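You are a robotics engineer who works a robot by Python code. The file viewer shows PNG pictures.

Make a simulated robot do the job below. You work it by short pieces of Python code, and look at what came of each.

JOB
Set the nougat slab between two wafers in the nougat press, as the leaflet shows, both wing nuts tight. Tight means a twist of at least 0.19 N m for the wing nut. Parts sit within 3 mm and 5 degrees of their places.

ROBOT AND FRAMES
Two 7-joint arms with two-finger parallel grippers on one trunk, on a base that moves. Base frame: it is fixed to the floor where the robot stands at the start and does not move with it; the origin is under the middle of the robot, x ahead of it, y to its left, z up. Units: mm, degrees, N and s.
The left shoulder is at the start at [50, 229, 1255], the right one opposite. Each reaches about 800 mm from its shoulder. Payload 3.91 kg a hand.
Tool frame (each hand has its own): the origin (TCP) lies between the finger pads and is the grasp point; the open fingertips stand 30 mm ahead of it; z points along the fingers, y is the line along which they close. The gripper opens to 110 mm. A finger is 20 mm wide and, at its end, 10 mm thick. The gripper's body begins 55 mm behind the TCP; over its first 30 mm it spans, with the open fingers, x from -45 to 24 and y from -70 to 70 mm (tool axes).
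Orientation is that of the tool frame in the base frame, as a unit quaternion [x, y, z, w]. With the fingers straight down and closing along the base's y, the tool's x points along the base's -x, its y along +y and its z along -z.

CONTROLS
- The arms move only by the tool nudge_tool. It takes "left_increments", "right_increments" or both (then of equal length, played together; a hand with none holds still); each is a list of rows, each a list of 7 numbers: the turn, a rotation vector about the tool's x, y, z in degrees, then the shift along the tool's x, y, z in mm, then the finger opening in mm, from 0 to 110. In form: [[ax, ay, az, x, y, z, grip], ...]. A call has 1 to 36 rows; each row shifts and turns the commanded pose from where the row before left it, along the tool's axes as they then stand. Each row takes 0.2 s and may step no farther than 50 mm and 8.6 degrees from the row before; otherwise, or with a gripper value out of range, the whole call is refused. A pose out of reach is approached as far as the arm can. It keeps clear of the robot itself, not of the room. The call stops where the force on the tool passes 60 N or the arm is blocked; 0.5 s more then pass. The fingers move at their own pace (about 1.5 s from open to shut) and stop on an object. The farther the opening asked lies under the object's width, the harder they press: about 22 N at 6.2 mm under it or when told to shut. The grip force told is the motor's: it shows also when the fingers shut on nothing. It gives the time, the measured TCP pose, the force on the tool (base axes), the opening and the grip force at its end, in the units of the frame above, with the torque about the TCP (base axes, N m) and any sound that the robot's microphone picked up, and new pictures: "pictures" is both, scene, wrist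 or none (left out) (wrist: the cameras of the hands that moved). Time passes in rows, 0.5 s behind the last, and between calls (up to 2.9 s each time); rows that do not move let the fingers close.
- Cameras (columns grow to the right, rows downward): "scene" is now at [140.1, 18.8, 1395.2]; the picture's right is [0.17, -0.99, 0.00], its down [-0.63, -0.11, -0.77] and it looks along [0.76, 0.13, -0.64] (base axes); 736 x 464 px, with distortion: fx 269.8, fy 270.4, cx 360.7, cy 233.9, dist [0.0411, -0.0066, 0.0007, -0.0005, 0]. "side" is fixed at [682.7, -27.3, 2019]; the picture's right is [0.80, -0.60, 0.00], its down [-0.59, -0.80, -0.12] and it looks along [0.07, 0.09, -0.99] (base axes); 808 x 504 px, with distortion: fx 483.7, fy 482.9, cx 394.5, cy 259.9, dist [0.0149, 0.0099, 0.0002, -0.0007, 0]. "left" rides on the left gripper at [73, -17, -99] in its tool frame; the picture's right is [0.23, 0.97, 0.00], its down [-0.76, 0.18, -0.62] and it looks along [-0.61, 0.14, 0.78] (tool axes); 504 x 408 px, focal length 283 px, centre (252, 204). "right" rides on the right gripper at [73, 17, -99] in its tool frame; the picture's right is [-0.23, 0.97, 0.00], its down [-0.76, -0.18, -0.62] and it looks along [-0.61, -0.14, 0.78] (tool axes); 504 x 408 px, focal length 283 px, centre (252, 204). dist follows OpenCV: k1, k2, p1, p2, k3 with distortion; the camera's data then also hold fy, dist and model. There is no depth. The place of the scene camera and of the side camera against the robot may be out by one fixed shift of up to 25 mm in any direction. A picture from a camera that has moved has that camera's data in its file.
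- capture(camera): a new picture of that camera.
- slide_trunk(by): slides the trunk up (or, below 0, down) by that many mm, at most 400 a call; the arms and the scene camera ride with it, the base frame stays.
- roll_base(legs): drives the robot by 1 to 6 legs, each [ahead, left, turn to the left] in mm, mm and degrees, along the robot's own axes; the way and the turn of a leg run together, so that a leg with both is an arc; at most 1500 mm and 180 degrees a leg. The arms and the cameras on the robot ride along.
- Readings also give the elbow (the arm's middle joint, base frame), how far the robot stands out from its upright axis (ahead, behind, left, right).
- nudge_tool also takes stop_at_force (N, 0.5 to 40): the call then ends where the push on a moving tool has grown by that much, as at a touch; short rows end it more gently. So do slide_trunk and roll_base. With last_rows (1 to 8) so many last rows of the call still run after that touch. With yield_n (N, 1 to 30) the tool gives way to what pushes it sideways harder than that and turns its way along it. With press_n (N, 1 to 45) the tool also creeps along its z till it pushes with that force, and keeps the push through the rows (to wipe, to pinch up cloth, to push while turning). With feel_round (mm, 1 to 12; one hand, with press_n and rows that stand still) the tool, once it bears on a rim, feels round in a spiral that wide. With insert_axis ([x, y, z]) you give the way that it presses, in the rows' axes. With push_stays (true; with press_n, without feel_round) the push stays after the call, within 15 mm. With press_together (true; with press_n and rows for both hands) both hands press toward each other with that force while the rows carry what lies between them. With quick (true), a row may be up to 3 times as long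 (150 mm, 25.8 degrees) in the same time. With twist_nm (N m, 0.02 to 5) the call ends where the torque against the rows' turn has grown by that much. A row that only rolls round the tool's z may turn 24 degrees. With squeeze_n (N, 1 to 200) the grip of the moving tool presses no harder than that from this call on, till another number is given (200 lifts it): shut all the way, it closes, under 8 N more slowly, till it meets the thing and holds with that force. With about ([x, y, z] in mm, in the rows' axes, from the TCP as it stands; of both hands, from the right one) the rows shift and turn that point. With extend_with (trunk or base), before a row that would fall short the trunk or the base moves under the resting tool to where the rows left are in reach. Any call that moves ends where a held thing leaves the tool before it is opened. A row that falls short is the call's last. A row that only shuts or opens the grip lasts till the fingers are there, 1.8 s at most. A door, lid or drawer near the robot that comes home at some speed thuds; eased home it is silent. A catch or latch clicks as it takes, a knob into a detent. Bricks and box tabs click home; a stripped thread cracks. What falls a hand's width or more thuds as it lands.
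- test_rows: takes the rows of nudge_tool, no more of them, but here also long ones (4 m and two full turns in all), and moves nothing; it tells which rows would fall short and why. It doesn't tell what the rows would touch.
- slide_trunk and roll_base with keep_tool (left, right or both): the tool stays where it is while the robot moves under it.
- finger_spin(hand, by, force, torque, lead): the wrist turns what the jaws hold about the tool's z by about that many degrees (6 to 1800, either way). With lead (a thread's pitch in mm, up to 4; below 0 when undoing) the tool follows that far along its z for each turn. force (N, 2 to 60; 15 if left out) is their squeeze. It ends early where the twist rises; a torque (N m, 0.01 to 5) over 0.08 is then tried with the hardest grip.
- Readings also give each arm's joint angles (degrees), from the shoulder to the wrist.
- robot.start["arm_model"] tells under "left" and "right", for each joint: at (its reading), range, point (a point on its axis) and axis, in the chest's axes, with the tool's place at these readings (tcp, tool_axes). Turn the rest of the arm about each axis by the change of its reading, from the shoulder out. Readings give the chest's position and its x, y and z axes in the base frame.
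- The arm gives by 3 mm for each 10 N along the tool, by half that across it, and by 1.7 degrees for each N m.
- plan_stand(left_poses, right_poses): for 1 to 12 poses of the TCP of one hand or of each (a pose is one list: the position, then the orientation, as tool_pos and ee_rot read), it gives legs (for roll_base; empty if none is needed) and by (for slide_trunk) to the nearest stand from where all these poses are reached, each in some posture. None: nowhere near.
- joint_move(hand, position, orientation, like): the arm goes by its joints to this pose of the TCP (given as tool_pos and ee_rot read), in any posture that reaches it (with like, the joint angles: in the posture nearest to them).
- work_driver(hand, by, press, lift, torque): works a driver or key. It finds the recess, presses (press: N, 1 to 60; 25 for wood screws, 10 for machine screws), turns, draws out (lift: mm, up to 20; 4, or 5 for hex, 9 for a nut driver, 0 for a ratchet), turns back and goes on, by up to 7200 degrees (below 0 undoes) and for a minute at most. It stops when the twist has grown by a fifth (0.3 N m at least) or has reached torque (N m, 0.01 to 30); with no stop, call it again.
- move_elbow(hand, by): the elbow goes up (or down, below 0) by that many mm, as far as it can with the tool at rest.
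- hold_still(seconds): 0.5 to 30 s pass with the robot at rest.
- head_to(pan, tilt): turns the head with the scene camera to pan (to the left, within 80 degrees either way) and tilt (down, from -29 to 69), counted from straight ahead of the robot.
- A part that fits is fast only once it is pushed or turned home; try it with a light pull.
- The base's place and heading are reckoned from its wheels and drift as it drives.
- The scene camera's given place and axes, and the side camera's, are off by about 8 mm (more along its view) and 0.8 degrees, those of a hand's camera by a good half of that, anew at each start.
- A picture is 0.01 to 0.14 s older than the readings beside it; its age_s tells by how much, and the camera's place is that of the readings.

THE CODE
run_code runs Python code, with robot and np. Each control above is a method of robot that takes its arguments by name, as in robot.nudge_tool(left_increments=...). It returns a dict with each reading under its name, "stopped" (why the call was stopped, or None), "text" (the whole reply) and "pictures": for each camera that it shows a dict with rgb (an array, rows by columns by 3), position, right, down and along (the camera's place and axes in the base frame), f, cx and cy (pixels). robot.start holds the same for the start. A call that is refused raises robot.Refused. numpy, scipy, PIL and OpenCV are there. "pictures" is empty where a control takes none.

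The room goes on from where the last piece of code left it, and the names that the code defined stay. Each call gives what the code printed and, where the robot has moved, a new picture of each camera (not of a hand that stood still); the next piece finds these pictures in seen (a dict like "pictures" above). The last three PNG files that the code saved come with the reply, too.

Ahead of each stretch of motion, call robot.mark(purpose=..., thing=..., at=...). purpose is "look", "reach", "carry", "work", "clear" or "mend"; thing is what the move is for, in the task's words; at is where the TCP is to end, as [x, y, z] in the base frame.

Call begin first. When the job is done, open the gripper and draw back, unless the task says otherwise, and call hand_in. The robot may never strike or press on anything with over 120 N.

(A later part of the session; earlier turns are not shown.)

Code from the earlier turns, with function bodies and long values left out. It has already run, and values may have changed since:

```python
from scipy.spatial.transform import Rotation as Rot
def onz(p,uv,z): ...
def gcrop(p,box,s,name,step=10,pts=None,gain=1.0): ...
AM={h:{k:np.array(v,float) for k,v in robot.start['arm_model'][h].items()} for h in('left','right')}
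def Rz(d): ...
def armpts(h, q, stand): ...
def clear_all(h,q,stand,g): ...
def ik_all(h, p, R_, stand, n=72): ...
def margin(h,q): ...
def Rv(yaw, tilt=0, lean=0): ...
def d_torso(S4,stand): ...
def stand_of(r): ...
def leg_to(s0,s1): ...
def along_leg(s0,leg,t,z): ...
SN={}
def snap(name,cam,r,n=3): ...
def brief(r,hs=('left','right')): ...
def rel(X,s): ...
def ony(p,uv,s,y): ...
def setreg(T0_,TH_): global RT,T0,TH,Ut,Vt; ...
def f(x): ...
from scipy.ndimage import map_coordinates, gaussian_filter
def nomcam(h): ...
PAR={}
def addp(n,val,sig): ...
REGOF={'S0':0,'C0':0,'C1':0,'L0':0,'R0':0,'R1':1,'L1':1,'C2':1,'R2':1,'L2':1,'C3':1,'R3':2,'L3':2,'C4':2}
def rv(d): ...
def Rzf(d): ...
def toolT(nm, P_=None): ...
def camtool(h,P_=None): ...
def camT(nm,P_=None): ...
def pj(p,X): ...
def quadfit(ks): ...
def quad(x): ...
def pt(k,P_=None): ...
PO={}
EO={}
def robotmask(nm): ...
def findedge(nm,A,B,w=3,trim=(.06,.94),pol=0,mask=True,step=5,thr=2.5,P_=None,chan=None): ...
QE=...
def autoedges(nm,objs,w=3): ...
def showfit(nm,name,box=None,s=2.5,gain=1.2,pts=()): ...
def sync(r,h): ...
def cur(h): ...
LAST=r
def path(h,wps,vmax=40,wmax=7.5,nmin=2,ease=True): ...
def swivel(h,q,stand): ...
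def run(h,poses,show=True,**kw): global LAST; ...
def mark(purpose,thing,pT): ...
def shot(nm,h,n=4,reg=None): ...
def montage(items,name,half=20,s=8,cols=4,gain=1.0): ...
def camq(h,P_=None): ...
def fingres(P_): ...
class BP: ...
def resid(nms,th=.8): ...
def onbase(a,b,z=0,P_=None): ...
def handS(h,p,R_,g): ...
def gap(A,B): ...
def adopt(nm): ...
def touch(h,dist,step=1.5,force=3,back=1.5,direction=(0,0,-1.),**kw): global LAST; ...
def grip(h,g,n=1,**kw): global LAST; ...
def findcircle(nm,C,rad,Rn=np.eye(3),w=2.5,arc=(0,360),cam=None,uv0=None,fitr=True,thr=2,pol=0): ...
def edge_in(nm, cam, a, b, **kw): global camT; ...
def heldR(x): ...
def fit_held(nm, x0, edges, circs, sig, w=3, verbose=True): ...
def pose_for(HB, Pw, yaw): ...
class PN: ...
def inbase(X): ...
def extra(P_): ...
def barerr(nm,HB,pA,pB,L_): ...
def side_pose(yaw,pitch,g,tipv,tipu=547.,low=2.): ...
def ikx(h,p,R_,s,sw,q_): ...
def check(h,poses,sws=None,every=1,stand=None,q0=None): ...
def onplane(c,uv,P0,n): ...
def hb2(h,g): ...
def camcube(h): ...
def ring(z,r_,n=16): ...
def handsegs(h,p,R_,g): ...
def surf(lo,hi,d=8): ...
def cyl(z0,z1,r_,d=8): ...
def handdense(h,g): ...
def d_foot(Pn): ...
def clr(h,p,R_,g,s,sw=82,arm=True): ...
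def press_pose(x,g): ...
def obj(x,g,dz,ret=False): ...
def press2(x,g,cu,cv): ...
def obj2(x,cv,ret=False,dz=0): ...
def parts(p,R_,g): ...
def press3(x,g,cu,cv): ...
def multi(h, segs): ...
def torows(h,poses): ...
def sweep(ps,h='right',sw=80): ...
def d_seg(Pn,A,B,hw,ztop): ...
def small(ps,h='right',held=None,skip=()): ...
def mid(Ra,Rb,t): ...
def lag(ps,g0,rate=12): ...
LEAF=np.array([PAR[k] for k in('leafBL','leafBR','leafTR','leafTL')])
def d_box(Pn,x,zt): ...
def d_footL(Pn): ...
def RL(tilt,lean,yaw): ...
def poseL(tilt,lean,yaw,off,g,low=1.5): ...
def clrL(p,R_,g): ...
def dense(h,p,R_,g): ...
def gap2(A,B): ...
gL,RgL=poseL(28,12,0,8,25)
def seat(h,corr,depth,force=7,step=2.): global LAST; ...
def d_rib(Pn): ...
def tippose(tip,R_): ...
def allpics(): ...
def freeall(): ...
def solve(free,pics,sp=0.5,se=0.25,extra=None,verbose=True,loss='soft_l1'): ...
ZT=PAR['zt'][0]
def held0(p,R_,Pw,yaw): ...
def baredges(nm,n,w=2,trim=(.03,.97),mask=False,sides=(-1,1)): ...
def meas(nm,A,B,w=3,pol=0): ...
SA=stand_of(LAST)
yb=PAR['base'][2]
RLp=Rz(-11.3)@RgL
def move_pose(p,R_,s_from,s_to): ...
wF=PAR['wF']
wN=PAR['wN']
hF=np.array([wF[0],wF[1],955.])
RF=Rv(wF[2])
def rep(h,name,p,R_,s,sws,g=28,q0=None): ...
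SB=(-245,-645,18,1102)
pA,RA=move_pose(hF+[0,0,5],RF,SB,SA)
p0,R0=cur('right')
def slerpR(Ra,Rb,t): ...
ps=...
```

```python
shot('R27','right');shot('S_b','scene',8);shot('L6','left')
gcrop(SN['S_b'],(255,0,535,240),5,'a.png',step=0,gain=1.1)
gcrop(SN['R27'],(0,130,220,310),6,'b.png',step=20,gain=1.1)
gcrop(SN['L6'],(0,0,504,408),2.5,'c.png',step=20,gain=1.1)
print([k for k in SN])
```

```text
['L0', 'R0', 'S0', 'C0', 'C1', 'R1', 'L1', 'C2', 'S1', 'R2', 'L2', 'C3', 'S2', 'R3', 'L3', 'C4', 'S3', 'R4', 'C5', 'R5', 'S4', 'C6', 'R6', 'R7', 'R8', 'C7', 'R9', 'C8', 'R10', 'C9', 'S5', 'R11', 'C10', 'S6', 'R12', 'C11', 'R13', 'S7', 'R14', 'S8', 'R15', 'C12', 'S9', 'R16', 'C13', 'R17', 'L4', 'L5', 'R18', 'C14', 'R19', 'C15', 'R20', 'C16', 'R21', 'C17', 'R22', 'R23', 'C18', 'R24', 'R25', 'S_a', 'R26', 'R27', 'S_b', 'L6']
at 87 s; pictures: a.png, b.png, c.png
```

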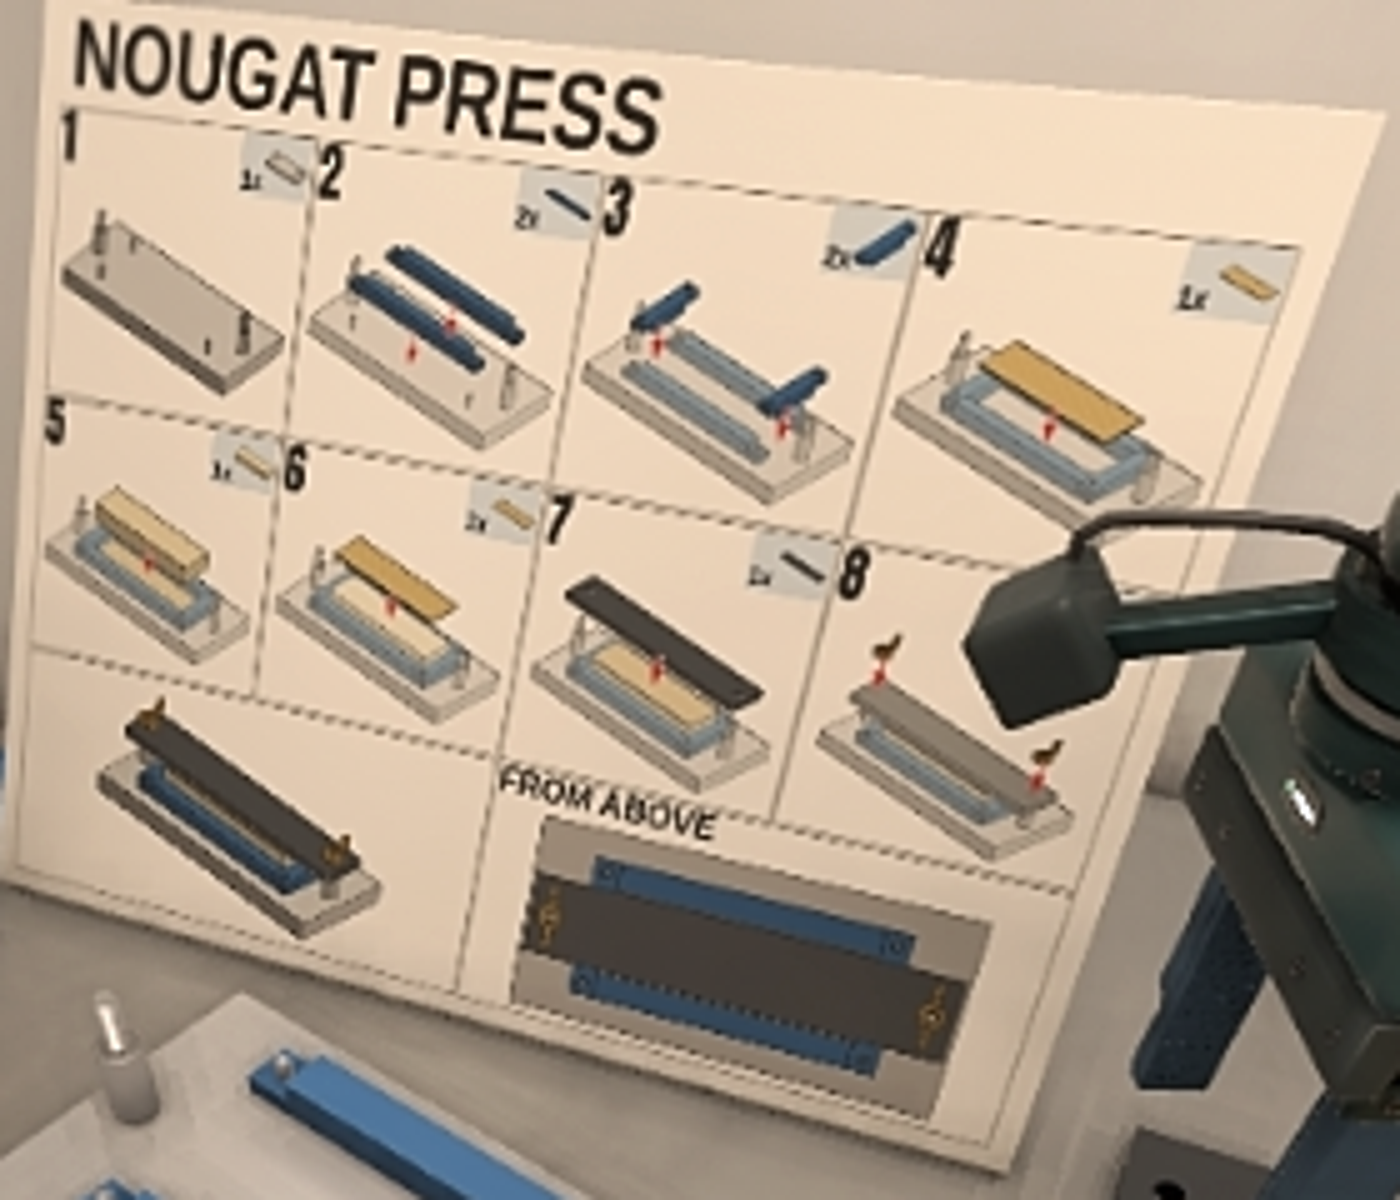

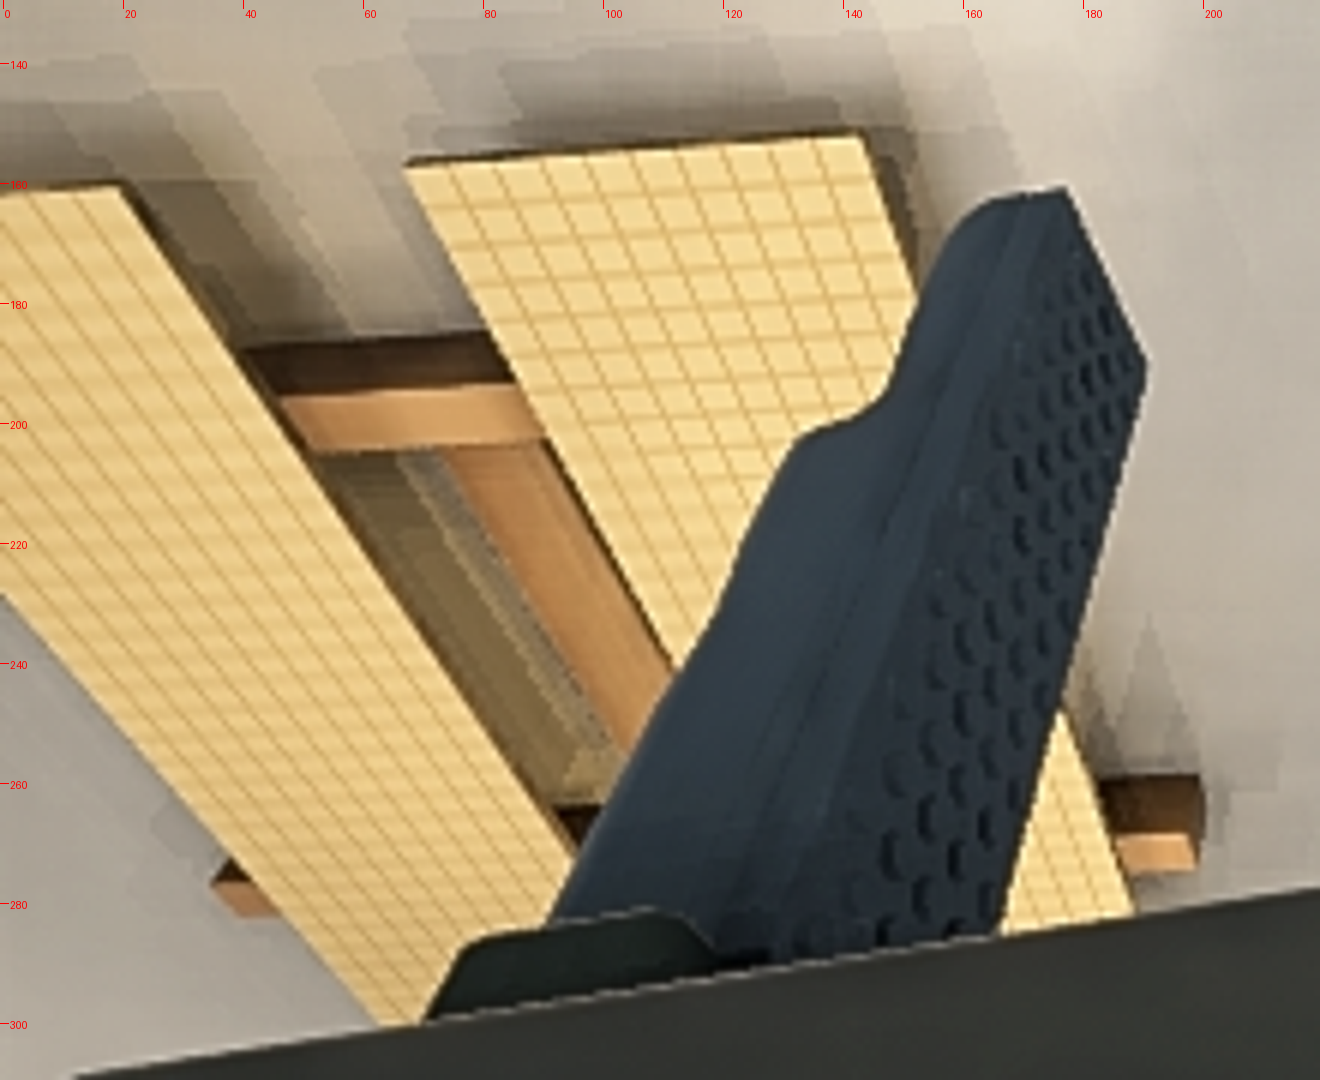

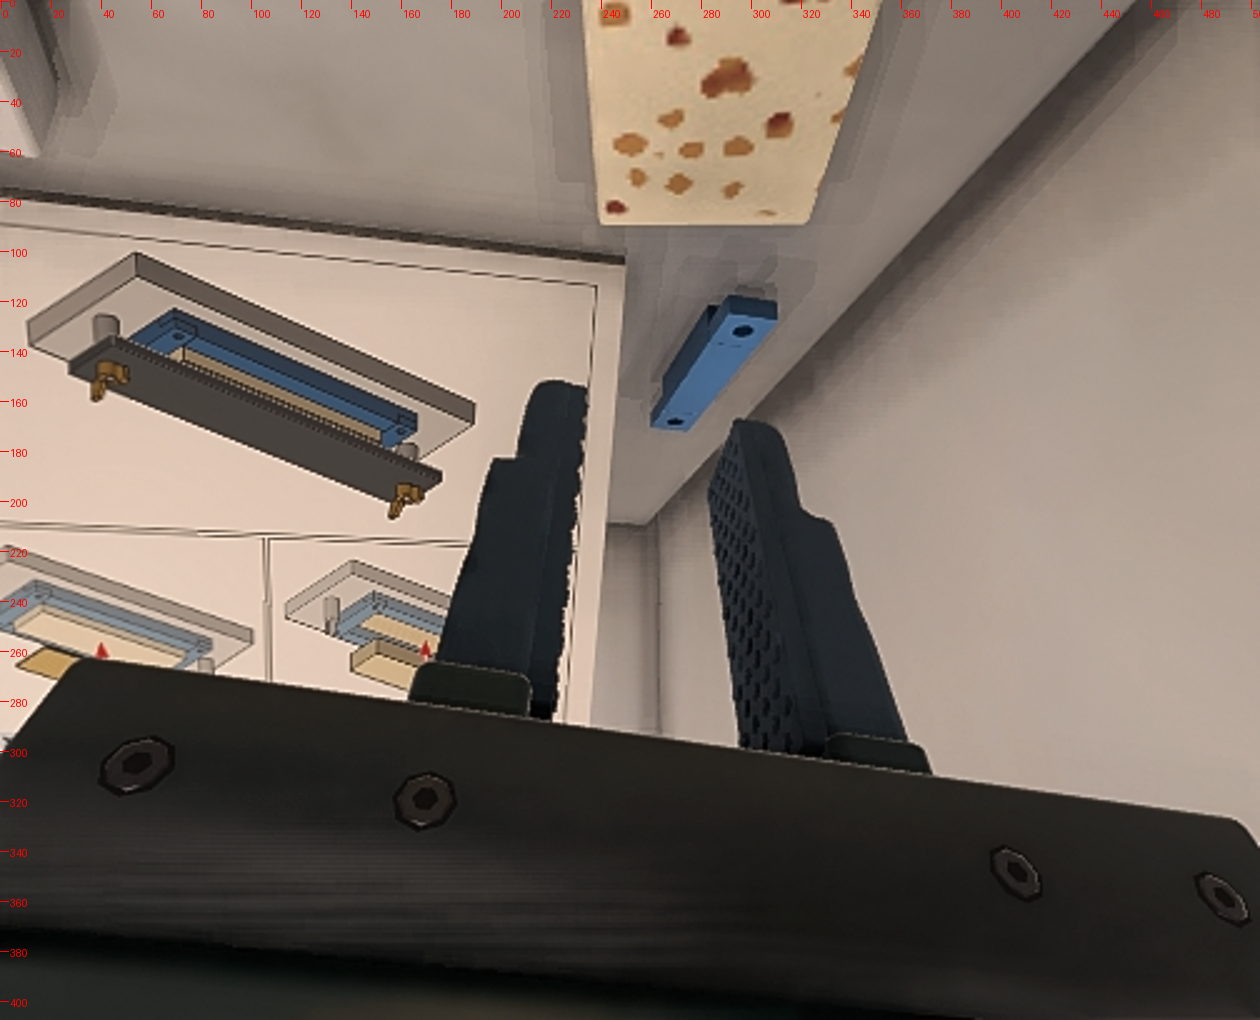

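```python
SA=stand_of(LAST);leg=leg_to(SA,SB);print(leg)
qR=np.array(LAST['right_joint angles']);qL=np.array(LAST['left_joint angles'])
for t in (0,.5,1):
    s=along_leg(SA,leg,t,SA[3]);c=clear_all('right',qR,s,68);print(np.round(s),{k:{a:int(b) for a,b in v.items() if b<130} for k,v in c.items()})
sync(LAST,'left')
mark('reach','short bar',cur('left')[0])
r=robot.roll_base(legs=[leg],keep_tool='left');LAST=r;brief(r);sync(r,'left');sync(r,'right')
print(swivel('left',np.array(r['left_joint angles']),stand_of(r)))
```

```text
[-88.24729063412903, -31.06662674781481, -9.175341836954146]
[-176. -582.   27. 1098.] {'fing': {'leaf': 45, 'table': 70}, 'body': {'leaf': 73}, 'arm': {}}
[-209. -615.   23. 1098.] {'fing': {'leaf': 114, 'table': 70}, 'body': {'leaf': 128}, 'arm': {}}
[-245. -645.   18. 1098.] {'fing': {'table': 70}, 'body': {}, 'arm': {}}
t 89.4 stopped None stand [-243.7 -642.7   17.4 1097.9]
left tcpT [ 207.  -115.1  975.3] q [49.9, 42.2, -17.9, 90.9, 46.4, -94.0, -2.5] elbowT [-143. -157.  963.] open 28.5 gf 0.0 F [0.0, 0.0, 0.5] M [0.02, -0.02, -0.02]
right tcpT [ 188.8 -700.5  960.3] q [91.2, 49.8, -81.3, 117.8, -84.8, 98.2, -19.0] elbowT [ 146. -995. 1105.] open 67.4 gf 0.1 F [0.2, -0.2, 0.1] M [-0.01, 0.0, 0.01]
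['stops so far: 1']
40.0
at 89 s; pictures: scene, right, left, side
```

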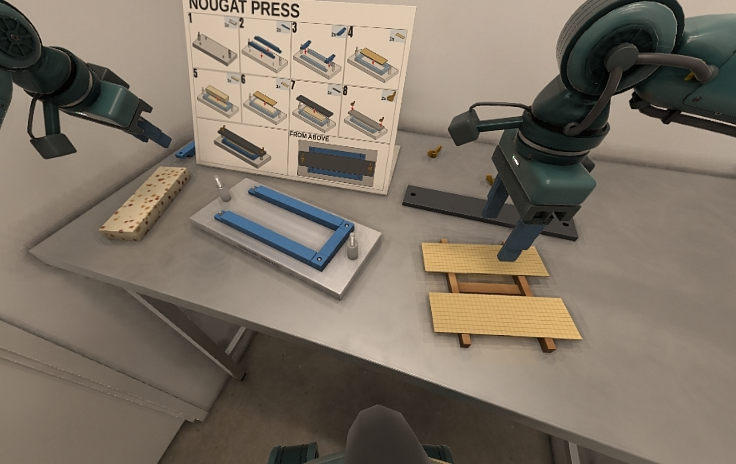

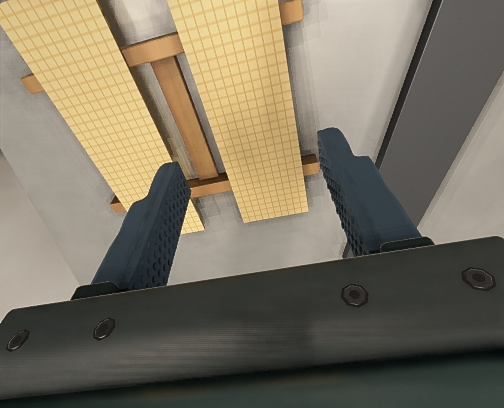

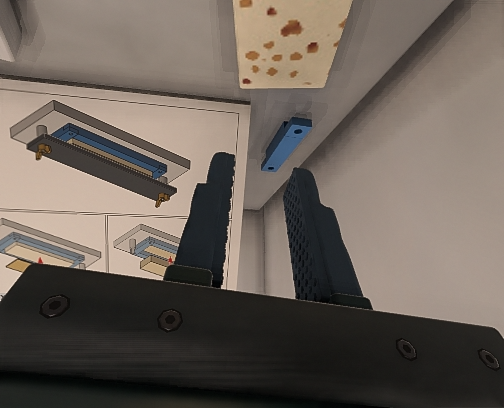

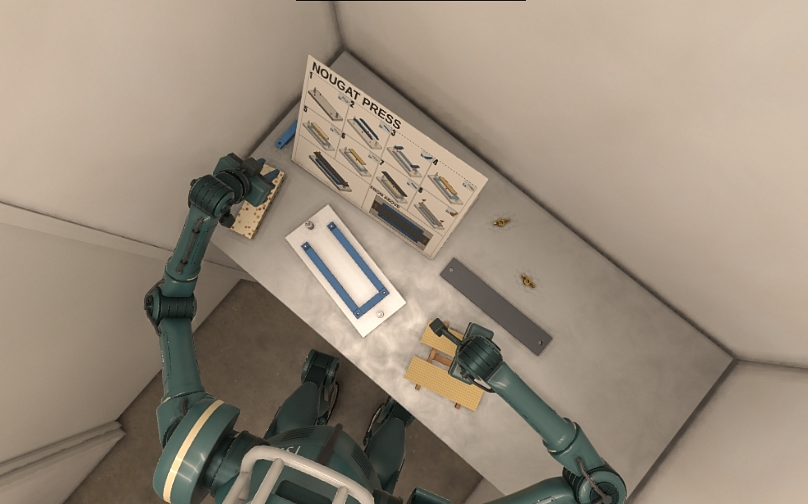

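```python
addp('reg3',PAR['reg2'],[30,30,2]);CURREG=3
shot('S_c','scene',8);shot('R28','right');shot('L7','left');shot('C19','side')
ALLP=[k for o in QE for k in QE[o]]+['leafBL','leafBR','plH1','plH2',PN(-1,0,2),PN(1,0,2),PN(-1,-1,1),PN(-1,1,1),PN(1,-1,1),PN(1,1,1),BP('sL',-1,0,0,1),BP('sL',1,0,0,1)]
def overlay(nm,name,box=None,s=2.5,gain=1.1,pts=ALLP):
    c=camT(nm);H,Wd=c['rgb'].shape[:2];box=box or (0,0,Wd,H)
    P_=[pj(c,pt(k))[0] for k in pts if (pt(k)-c['position'])@c['along']>20]
    gcrop(c,box,s,name,step=20,pts=P_,gain=gain)
overlay('S_c','a.png',(80,120,620,370),3);overlay('L7','b.png',(0,0,400,220),3.5);overlay('R28','c.png',(0,0,504,270),3)
print([k for k in REGOF if k[0]=='S' and (PO.get(k) or EO.get(k))],[k for k in REGOF if k[0]=='L'],{k:REGOF[k] for k in REGOF if k[0] in 'SL'})
```

```text
['S0', 'S4'] ['L0', 'L1', 'L2', 'L3', 'L4', 'L5', 'L6', 'L7'] {'S0': 0, 'L0': 0, 'L1': 1, 'L2': 1, 'L3': 2, 'S4': 0, 'S6': 0, 'S9': 0, 'L4': 2, 'L5': 2, 'S_a': 2, 'S_b': 2, 'L6': 2, 'S_c': 3, 'L7': 3}
at 89 s; pictures: a.png, b.png, c.png
```

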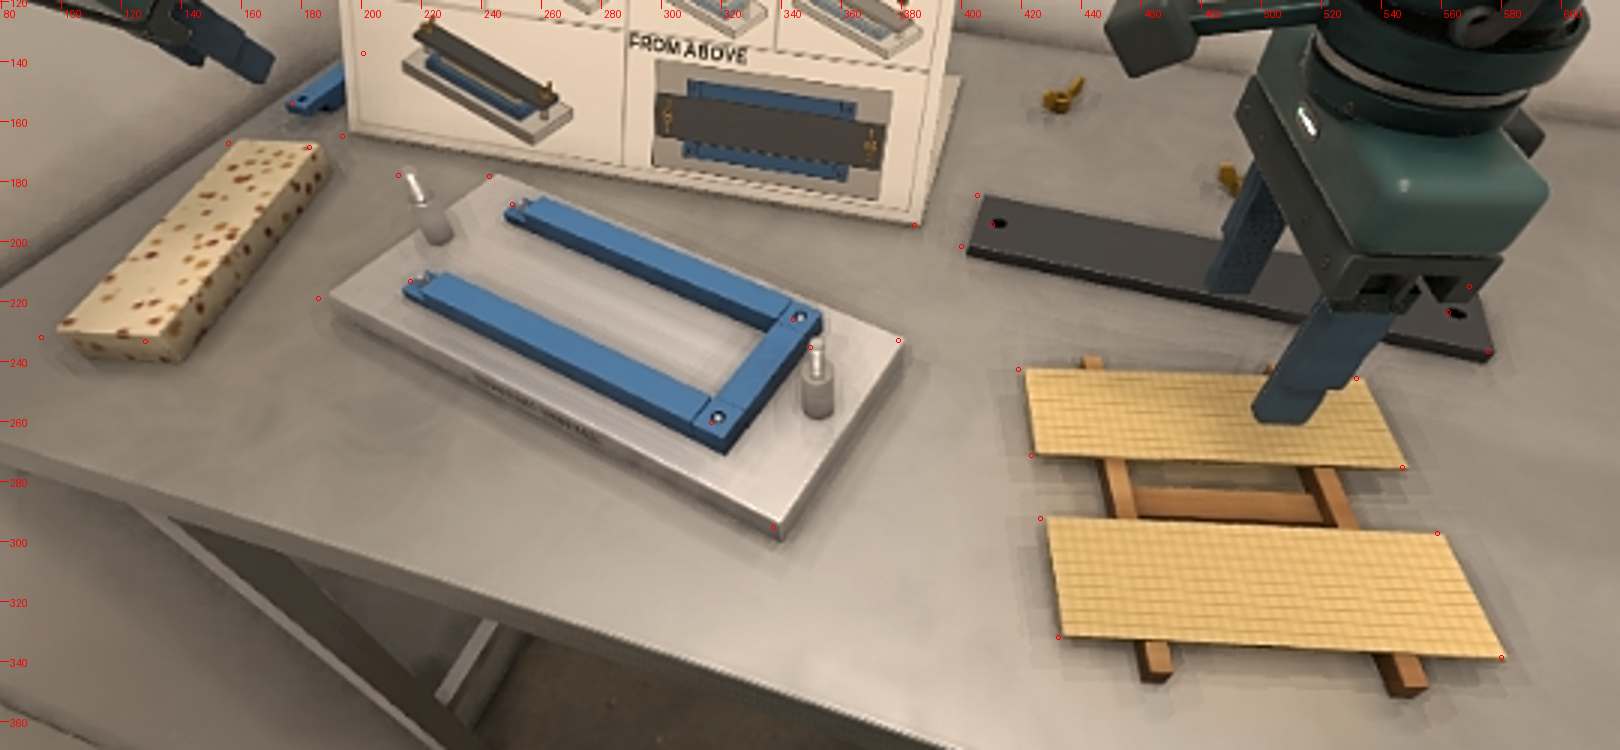

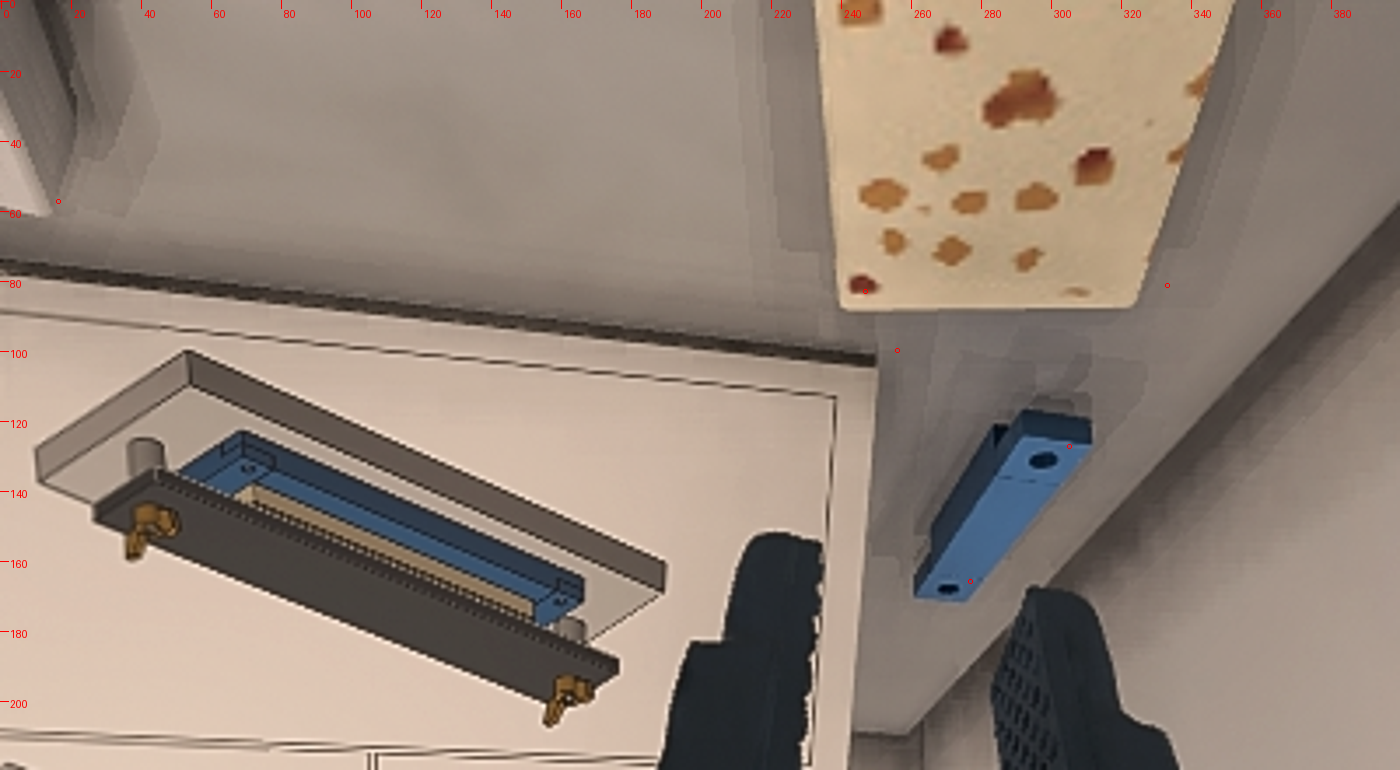

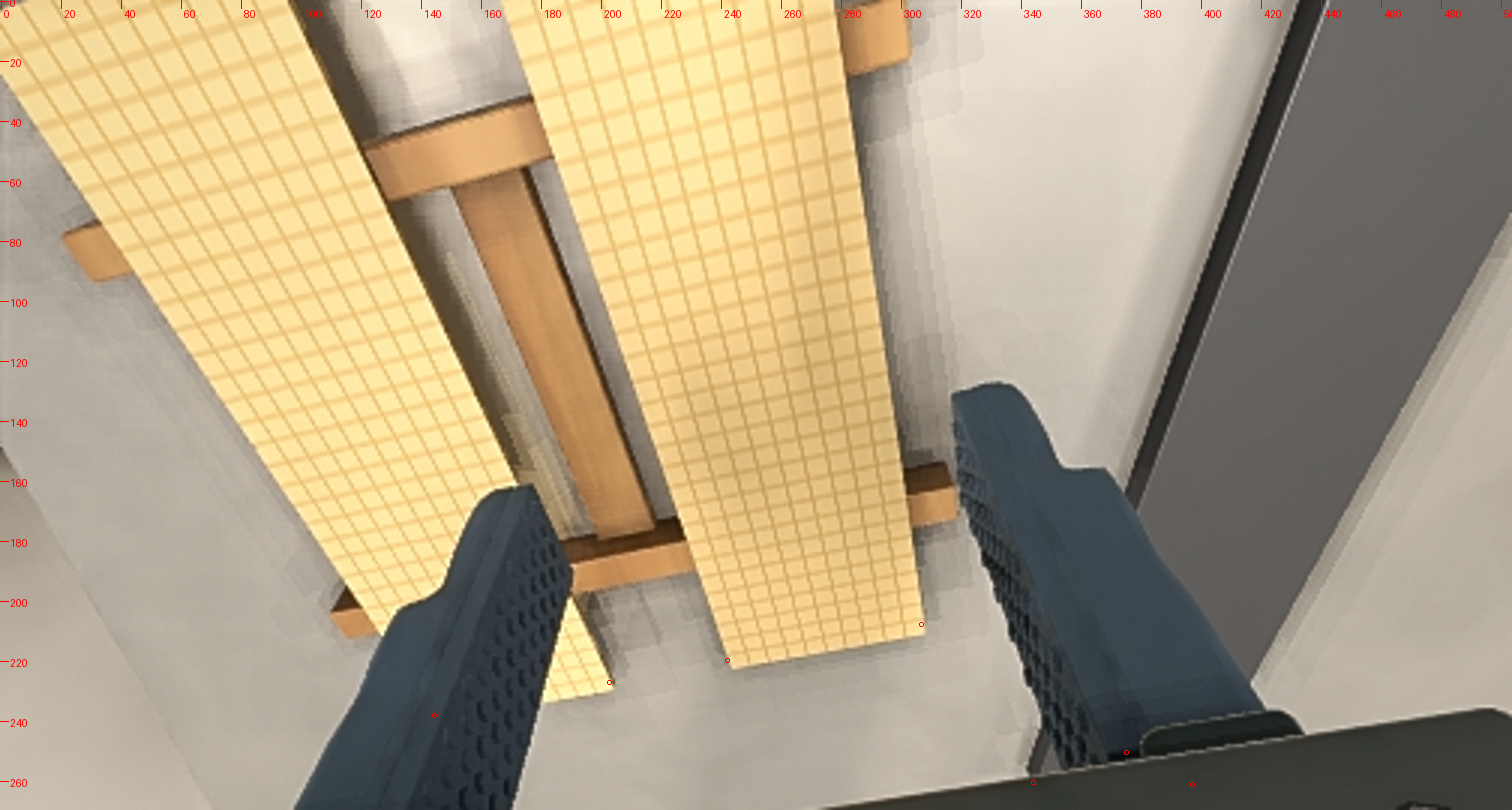

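```python
PO['S_c']={'NL':(189.3,217.5),'NR':(339.3,293),'FR':(381.7,233),'w1b':(421,242),'w2a':(428.3,291.7),PN(1,-1,1):(318.3,258),PN(1,1,1):(346,224.8),'plH1':(412.3,193.7),'plH2':(565,223.7)}
c=camT('S_c')
for k in list(PO['S_c']):
    if isinstance(k,str) and k[0]=='w':
        cand=[q for o in('wF','wN') for q in QE[o]];best=min(cand,key=lambda q:np.linalg.norm(pj(c,pt(q))[0]-PO['S_c'][k]));uv=PO['S_c'].pop(k);PO['S_c'][best]=uv;print(k,best)
PO['L7']={BP('sL',-1,0,0,1):(297.5,131),BP('sL',1,0,0,1):(270.5,167.7),'leafBL':(250,103.5),'nougFR':(239.3,88),'nougFL':(324,87),'FL':(14,60.5)}
PO['L6']={BP('sL',-1,0,0,1):(296.7,131.8),BP('sL',1,0,0,1):(269.6,168.2),'leafBL':(249.5,105),'nougFR':(239,89),'nougFL':(323,88.5)}
EO['S_c']=[];EO['L7']=[];EO['L6']=[]
solve(['reg3','n_S_c','n_L7','n_L6'],['S_c','L7','L6'],verbose=['reg3','n_L7','n_L6','n_S_c']);resid(['S_c','L7','L6'],.5)
for nm in ['S_c','S_b','R27','R28','L7','L6']:
    EO[nm]=autoedges(nm,['base','plate','noug','wF','wN'],2.5);print(nm,len(EO[nm]))
for nm in ['L6','L7']:
    for k in [BP('sL',-1,0,0,1),BP('sL',1,0,0,1)]:
        o=findcircle(nm,pt(k),3.6,uv0=PO[nm][k],w=1.5);print(nm,o);PO[nm][k]=o[0]
P6=['S_c','S_b','R27','R28','L7','L6']
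solve(['reg3']+['n_'+k for k in P6],P6,verbose=['reg3']+['n_'+k for k in P6]);resid(P6,.5)
```

```text
w1b w1a
w2a w2a
cost 12.5 n 61
reg3 [392.51 474.33  14.43] +- [0.8  0.77 0.1 ]
n_S_c [-0.33 -0.13 -0.14  0.01  0.02 -0.01] +- [0.71 0.58 0.52 0.05 0.06 0.06]
n_L7 [ 0.32  0.13  0.32 -0.04 -0.01  0.03] +- [0.71 0.58 0.31 0.07 0.06 0.07]
n_L6 [ 0.09  0.45 -0.71 -0.01  0.02  0.01] +- [0.54 0.43 0.54 0.06 0.06 0.06]
S_c {'NR': [-0.0, 0.6], 'FR': [-0.6, -0.8], PN(1, -1, 1): [0.4, 0.6]} []
L7 {BP('sL', -1, 0, 0, 1): [0.3, -0.6], 'FL': [-0.2, 1.2]} []
L6 {BP('sL', -1, 0, 0, 1): [0.2, -0.6], BP('sL', 1, 0, 0, 1): [0.5, -0.4], 'nougFL': [-0.7, 0.3]} []
S_c 14
S_b 14
R27 7
R28 7
L7 3
L6 3
L6 ((np.float64(296.74), np.float64(132.09)), np.float64(3.36), 0.1, 48)
L6 ((np.float64(269.61), np.float64(168.34)), np.float64(3.38), 0.09, 48)
L7 ((np.float64(297.64), np.float64(131.16)), np.float64(3.41), 0.09, 48)
L7 ((np.float64(270.5), np.float64(167.83)), np.float64(3.35), 0.09, 48)
cost 46.4 n 815
reg3 [392.47 473.82  14.5 ] +- [0.66 0.49 0.05]
n_S_c [ 0.15  0.1  -0.12 -0.03 -0.02 -0.  ] +- [0.56 0.48 0.29 0.03 0.04 0.05]
n_S_b [ 0.07 -0.05 -0.04 -0.   -0.    0.01] +- [0.22 0.27 0.2  0.03 0.04 0.03]
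n_R27 [-0.18 -0.69 -0.31  0.05 -0.1   0.06] +- [0.23 0.15 0.2  0.07 0.08 0.07]
n_R28 [-0.82 -0.29 -0.15  0.02 -0.1   0.02] +- [0.59 0.48 0.11 0.06 0.05 0.05]
n_L7 [ 0.46  0.17 -0.08 -0.04 -0.03  0.02] +- [0.63 0.46 0.19 0.08 0.06 0.06]
n_L6 [ 0.66  0.97 -1.61 -0.01 -0.01  0.01] +- [0.27 0.19 0.22 0.06 0.06 0.06]
S_c {'NR': [0.1, 0.8], 'FR': [-0.6, -0.6], PN(1, -1, 1): [0.5, 0.8]} [-0.06, 0.09, 0.02, 0.09, 0.03, -0.02, 0.01, 0.0, 0.01, 0.02, -0.11, 0.03, -0.08, 0.04]
S_b {} [-0.07, 0.02, 0.03, 0.0, 0.03, -0.01, -0.04, -0.03, -0.01, 0.01, -0.01, -0.01, -0.0, -0.04]
R27 {} [0.19, 0.16, -0.22, -0.14, 0.34, -0.07, -0.2]
R28 {} [0.06, -0.08, -0.01, -0.07, -0.12, -0.01, -0.16]
L7 {BP('sL', -1, 0, 0, 1): [0.3, -0.6], BP('sL', 1, 0, 0, 1): [0.5, -0.1], 'FL': [-0.5, 1.7]} [-0.08, -0.02, -0.06]
L6 {'nougFR': [0.2, 0.7], 'nougFL': [-0.5, 0.6]} [-0.04, -0.02, -0.02]
at 89 s; pictures: none, as the robot has not moved
```

```python
nm='R26'
o=findcircle(nm,pt(PN(1,-1,1)),1.5,uv0=(226,73),w=1.5);o3=findcircle(nm,pt(PN(1,1,1)),1.5,uv0=(263,230),w=1.5);o2=findcircle(nm,pt(PN(1,0,2)),3.,uv0=(153.5,203.5),w=2);print(o,o3,o2)
PO[nm]={PN(1,-1,1):o[0],PN(1,1,1):o3[0],PN(1,0,2):o2[0]}
EO[nm]=autoedges(nm,['base'],5)
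for nm in ['R23','R24','R25']: EO[nm]=autoedges(nm,['base'],3)
for nm in ['L6','L7']:
    e=findedge(nm,'leafBL','leafTL',w=3,trim=(.01,.6));print(nm,None if e is None else len(e[2]))
    if e: EO[nm].append(e)
so=solve(freeall(),allpics(),extra=extra);resid(['R23','R24','R25','R26','L6','L7','L3'],.5)
setreg(PAR['reg3'][:2],PAR['reg3'][2]);print(stand_of(LAST))
```

```text
((np.float64(226.17), np.float64(73.6)), np.float64(1.66), 0.08, 48) ((np.float64(263.72), np.float64(231.0)), np.float64(2.19), 0.16, 38) ((np.float64(153.66), np.float64(203.75)), np.float64(2.99), 0.09, 48)
L6 33
L7 33
cost 319.6 n 6576
m_left [ 3.88 -4.16  5.57 -0.36  0.44  0.04] +- [0.31 0.27 0.46 0.09 0.07 0.05]
m_right [-1.11  0.37  4.97  0.28 -0.19 -0.22] +- [0.23 0.16 0.43 0.05 0.05 0.04]
m_scene [-3.46 -7.46  6.19  0.07 -0.36  0.09] +- [5.3  6.58 6.57 0.05 0.05 0.04]
sh_scene [  3.3    2.03 -12.57] +- [4.96 5.31 7.88]
m_side [ 1.19 -2.23 14.59  0.15  0.73  0.16] +- [2.96 4.08 0.94 0.2  0.14 0.07]
reg0 [408.  467.   13.6] +- [0.01 0.01 0.  ]
reg1 [391.5  474.05  14.63] +- [0.91 0.85 0.06]
reg2 [385.76 473.6   14.96] +- [0.84 0.81 0.05]
pp [-0.55 -0.73] +- [0.16 0.21]
base [ 150.75 -378.86 -101.38  298.11  128.55  882.05] +- [0.76 0.74 0.07 0.32 0.21 0.46]
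plate [ 312.56 -700.5   -89.83  294.17   53.6   869.16] +- [0.84 0.81 0.08 0.32 0.26 0.47]
noug [ 141.51 -112.55   14.44  174.93   53.51  883.05] +- [0.88 0.83 0.09 0.52 0.18 0.51]
wF [ 186.18 -696.06  -74.55  176.97   55.02  876.2 ] +- [0.82 0.77 0.07 0.21 0.08 0.48]
wN [  99.48 -719.92  -74.58  176.98   55.02  876.31] +- [0.8  0.76 0.07 0.22 0.07 0.5 ]
leafBL [272.19 -99.96 862.89] +- [1.53 0.94 1.03]
leafBR [ 301.38 -519.41  865.  ] +- [1.24 0.95 1.05]
leafTL [ 420.74  -89.65 1124.99] +- [1.46 1.06 0.85]
leafTR [ 452.14 -507.94 1124.27] +- [1.58 0.98 0.69]
plH1 [ 312.18 -568.38  869.17] +- [0.83 0.81 0.48]
plH2 [ 312.99 -832.4   869.19] +- [0.92 0.88 0.48]
tipw [ 9.7  29.82  0.97] +- [0.09 0.38 0.14]
zt [859.47] +- [0.55]
bar [198.24  76.73  17.6   15.35] +- [0.29 0.21 0.05 0.37]
b1 [ 489.78 -735.36  -70.77] +- [0.97 0.96 0.11]
sR [ 407.54 -598.    -83.9 ] +- [0.84 0.85 0.13]
sL [320.83 -56.15  -0.32] +- [1.1  0.97 0.35]
nutA [ 475.91 -587.24  869.38] +- [0.91 0.9  0.93]
nutB [ 405.45 -721.76  869.91] +- [0.89 0.87 0.6 ]
b1n [ 473.29 -682.39  -70.54] +- [0.88 0.9  0.09]
pins [99.12 38.37 15.03] +- [0.14 0.1  0.25]
studs [132.64  29.45  49.25] +- [0.21 0.82 0.32]
b2 [ 537.96 -218.32  -92.02] +- [1.29 1.28 0.52]
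b2n [ 502.91 -698.07 -104.21] +- [0.97 1.09 0.14]
b1p [ 188.52 -386.57 -101.45] +- [0.4  0.4  0.15]
b2p [ 113.58 -371.38 -101.45] +- [0.4  0.4  0.15]
reg3 [393.16 474.34  14.47] +- [0.99 0.94 0.07]
R23 {PN(1, -1, 1): [0.7, 1.0]} [0.05, 0.04, -0.02]
R24 {PN(1, -1, 1): [0.7, 0.6]} [0.03, 0.06, -0.01]
R25 {PN(1, -1, 1): [0.5, 0.6]} [0.03, 0.06, -0.02]
R26 {PN(1, -1, 1): [0.7, 0.6], PN(1, 1, 1): [-0.3, 0.6], PN(1, 0, 2): [0.6, 0.0]} [0.04, 0.04, -0.03]
L6 {'leafBL': [0.6, -0.1], 'nougFR': [0.2, 0.7], 'nougFL': [-0.5, 0.6]} [-0.03, -0.03, 0.0, 0.07]
L7 {'leafBL': [0.5, 0.3], 'FL': [0.0, 1.6]} [0.05, -0.07, 0.04, 0.01]
L3 {'FL': [0.2, 1.4], 'nougFR': [-0.7, 0.7], 'nougFL': [-0.8, 0.3], BP('sL', -1, -1, 1, 1): [-0.5, 1.1], PN(-1, 0, 2): [1.3, 3.4], PN(-1, 1, 1): [1.8, 1.1]} [-0.12, -0.15, -0.06, 0.05]
(np.float64(-246.07623597844284), np.float64(-643.6760139882251), np.float64(17.923872897832084), np.float64(1097.9))
at 89 s; pictures: none, as the robot has not moved
```

```python
gcrop(SN['L7'],(230,0,504,250),5,'a.png',step=20,gain=1.6)
c=camT('L7')
for u_ in (200,260,320,400,480):
    vs=np.arange(-25,25,.5);uv=pj(c,np.array([[u_,v,ZT] for v in vs]));I=map_coordinates(SN['L7']['rgb'].astype(float).mean(2),[uv[:,1],uv[:,0]],order=1)
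    g=np.gradient(I);print(u_,'steepest drop at v',vs[g.argmin()],'min at',vs[I.argmin()],I[::6].round())
LEAF=[PAR[k] for k in('leafBL','leafBR','leafTR','leafTL')] if np.allclose(LEAF[2][1],-508,atol=5) else LEAF
print(np.round(LEAF))
for a in [(28,12,0,8,25),(28,12,0,8,24),(28,14,0,8,25),(32,12,0,8,25),(28,12,0,12,25),(24,12,0,12,25),(28,10,0,10,25)]:
    g_,R_=poseL(*a);print(a,g_.round(1),{k:round(v,1) for k,v in clrL(g_,R_,a[4]).items()})
```

```text
200 steepest drop at v -14.5 min at -13.5 [109. 109. 107. 104.  53.  56.  58.  69.  75.  93.  97. 108. 112. 116. 116. 118. 119.]
260 steepest drop at v -15.0 min at -13.5 [111. 109. 106. 101.  59.  61.  62.  72.  82.  86.  99. 106. 111. 114. 117. 118. 120.]
320 steepest drop at v -14.5 min at -13.0 [104. 105. 100.  99.  61.  64.  66.  69.  73.  80.  87.  91.  96. 105. 109. 111. 116.]
400 steepest drop at v -15.0 min at 13.0 [113. 112. 110. 102.  46.  46.  37.  37.  38.  38.  37.  37.  37.  49. 116. 109. 111.]
480 steepest drop at v -15.0 min at 15.0 [113. 111. 107. 109.  55.  62.  60.  66.  69.  51.  42.  45.  38.  30.  49.  37.  34.]
[[ 272. -100.  863.]
 [ 301. -519.  865.]
 [ 452. -508. 1124.]
 [ 421.  -90. 1125.]]
(28, 12, 0, 8, 25) [297.7 -62.1 896.3] {'wall': np.float64(8.0), 'card': np.float64(4.4), 'foot': np.float64(18.3), 'noug': np.float64(42.8)}
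(28, 12, 0, 8, 24) [297.8 -62.  896.2] {'wall': np.float64(8.0), 'card': np.float64(4.9), 'foot': np.float64(18.7), 'noug': np.float64(42.7)}
(28, 14, 0, 8, 25) [297.3 -63.2 896.9] {'wall': np.float64(10.9), 'card': np.float64(2.8), 'foot': np.float64(18.1), 'noug': np.float64(41.6)}
(32, 12, 0, 8, 25) [295.4 -62.  895.9] {'wall': np.float64(7.2), 'card': np.float64(4.9), 'foot': np.float64(18.4), 'noug': np.float64(37.4)}
(28, 12, 0, 12, 25) [293.7 -62.1 896.3] {'wall': np.float64(8.0), 'card': np.float64(5.0), 'foot': np.float64(18.5), 'noug': np.float64(41.3)}
(24, 12, 0, 12, 25) [296.1 -62.1 896.6] {'wall': np.float64(8.8), 'card': np.float64(4.4), 'foot': np.float64(18.3), 'noug': np.float64(46.4)}
(28, 10, 0, 10, 25) [296.1 -60.9 895.7] {'wall': np.float64(5.3), 'card': np.float64(6.1), 'foot': np.float64(18.5), 'noug': np.float64(43.3)}
at 89 s; pictures: a.png
```

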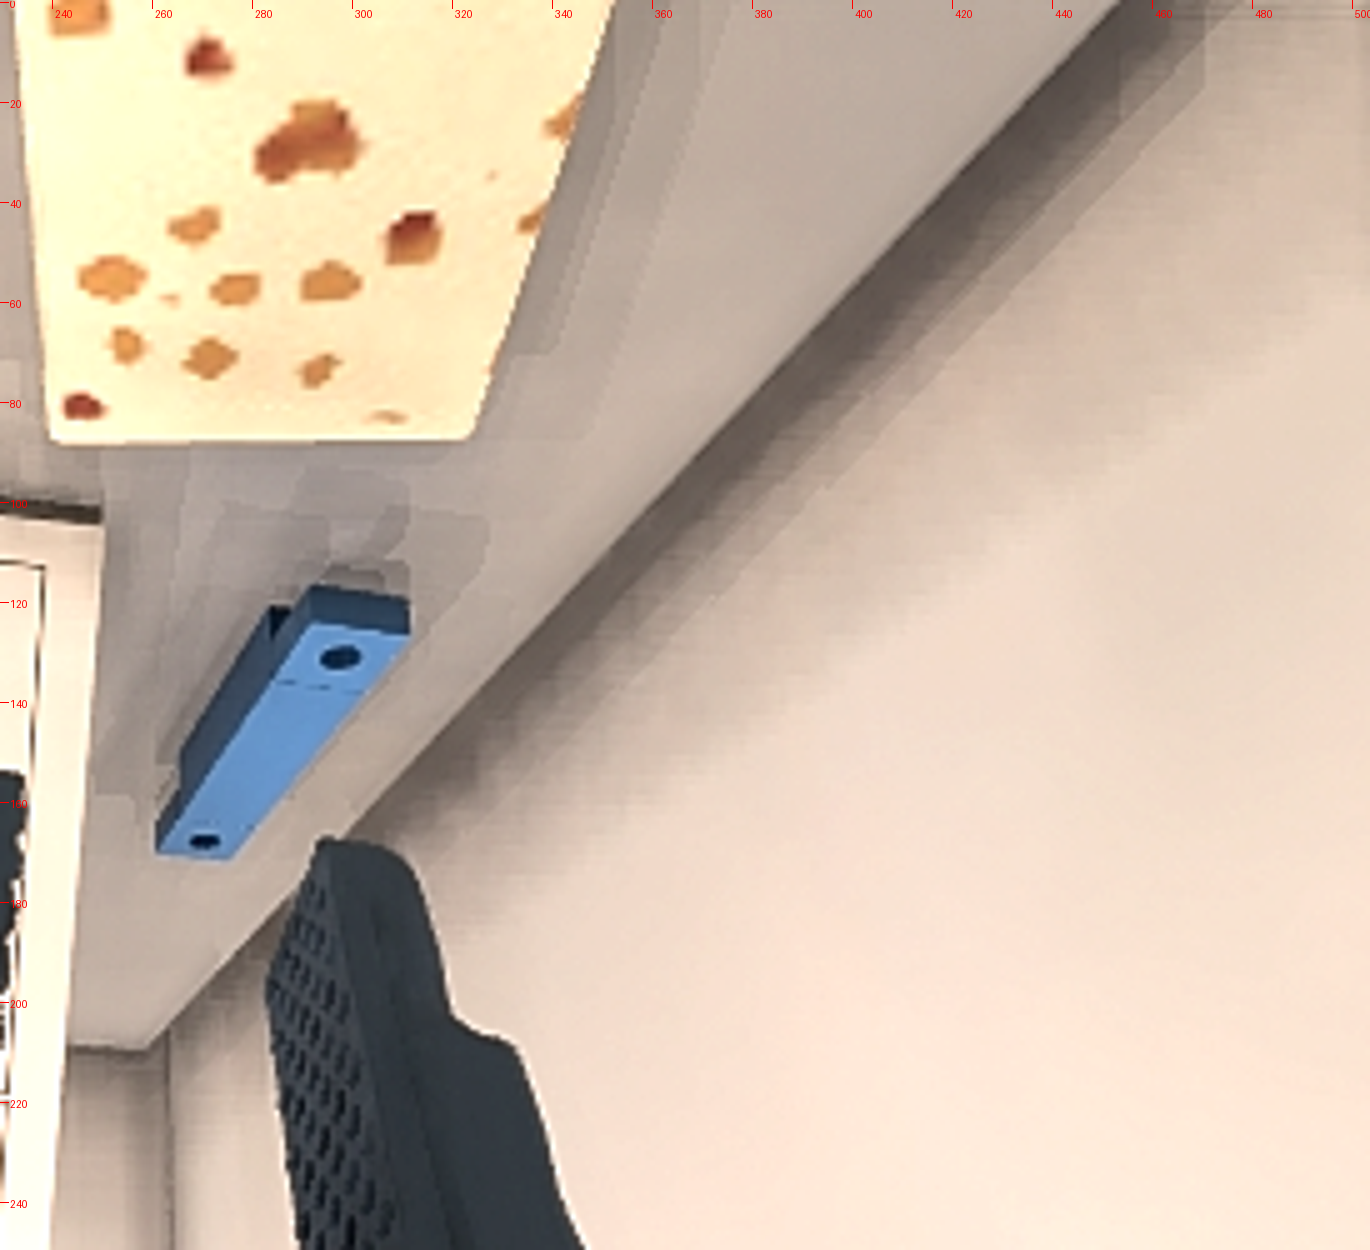

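```python
c=camT('L7');X=onz(c,(259,209),ZT);print('table corner',X)
for uv in [(263,215),(263.8,245)]:
    Y=onz(c,uv,ZT);d=Y-c['position']
    print([ (u_,(c['position']+d*(u_-c['position'][0])/d[0]).round(1)) for u_ in (X[0]+8,X[0]+15,573)])
gL,RgL=poseL(28,11,-.3,10,25);print(gL,clrL(gL,RgL,25))
preL=gL+np.array([-36,-3,38.])
sync(LAST,'left');sync(LAST,'right')
p0,R0=cur('left');print(p0,np.degrees(Rot.from_matrix(RgL@R0.T).as_rotvec()))
ps=path('left',[((p0+preL)/2+[0,3,3],slerpR(R0,RgL,.7),25),(preL,RgL,25)],vmax=22,wmax=6)
for q in ps: print(q[0].round(),{k:round(v,1) for k,v in clrL(*q).items()})
for t in np.linspace(0,1,6):
    p=preL+(gL-preL)*t;print(p.round(),{k:round(v,1) for k,v in clrL(p,RgL,25).items()})
check('left',ps+[(gL,RgL,25)],sws=[40,60])
print(robot.test_rows(left_increments=torows('left',ps+[(gL,RgL,25)]))['text'])
```

```text
table corner [563.81 -14.4  859.54]
[(np.float64(571.8059107938765), array([571.8,  -4.7, 868.1])), (np.float64(578.8059107938765), array([578.8,  -2.7, 866.1])), (573, array([573. ,  -4.3, 867.8]))]
[(np.float64(571.8059107938765), array([571.8,  -4. , 923.7])), (np.float64(578.8059107938765), array([578.8,  -1.9, 922.5])), (573, array([573. ,  -3.6, 923.5]))]
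[295.9  -61.41 896.04] {'wall': np.float64(6.313882792302245), 'card': np.float64(5.367248600138847), 'foot': np.float64(18.435823634778412), 'noug': np.float64(42.476684168633845)}
[ 199.96 -112.16  975.3 ] [ 3.3   5.2  -2.51]
[ 207. -105.  972.] {'wall': np.float64(50.0), 'card': np.float64(78.5), 'foot': np.float64(95.1), 'noug': np.float64(55.1)}
[222. -92. 963.] {'wall': np.float64(36.3), 'card': np.float64(60.3), 'foot': np.float64(79.0), 'noug': np.float64(45.5)}
[237. -80. 952.] {'wall': np.float64(24.3), 'card': np.float64(41.5), 'foot': np.float64(62.2), 'noug': np.float64(37.9)}
[253. -69. 940.] {'wall': np.float64(13.6), 'card': np.float64(24.7), 'foot': np.float64(47.1), 'noug': np.float64(39.3)}
[260. -64. 934.] {'wall': np.float64(9.3), 'card': np.float64(20.2), 'foot': np.float64(41.7), 'noug': np.float64(42.7)}
[260. -64. 934.] {'wall': np.float64(9.3), 'card': np.float64(20.2), 'foot': np.float64(41.7), 'noug': np.float64(42.7)}
[267. -64. 926.] {'wall': np.float64(8.7), 'card': np.float64(16.3), 'foot': np.float64(34.8), 'noug': np.float64(44.7)}
[274. -63. 919.] {'wall': np.float64(8.1), 'card': np.float64(14.9), 'foot': np.float64(28.9), 'noug': np.float64(45.1)}
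[282. -63. 911.] {'wall': np.float64(7.5), 'card': np.float64(10.0), 'foot': np.float64(24.0), 'noug': np.float64(47.4)}
[289. -62. 904.] {'wall': np.float64(6.9), 'card': np.float64(7.2), 'foot': np.float64(20.7), 'noug': np.float64(47.8)}
[296. -61. 896.] {'wall': np.float64(6.3), 'card': np.float64(5.4), 'foot': np.float64(18.4), 'noug': np.float64(42.5)}
 sw 40 rows 6 margin (22, 6) D 572 qend [ 66.  31. -35.  48.  44. -74. -20.] {'body.left': (5, 5), 'fing.leaf': (8, 5), 'fing.left': (26, 5), 'fing.table': (2, 5), 'body.leaf': (16, 5)}
 sw 60 rows 6 margin (33, 6) D 572 qend [ 72.  36. -55.  48.  59. -68. -15.] {'body.left': (5, 5), 'fing.leaf': (8, 5), 'fing.left': (26, 5), 'fing.table': (2, 5), 'body.leaf': (16, 5)}
every row is in reach
at 89 s; pictures: scene, side
```

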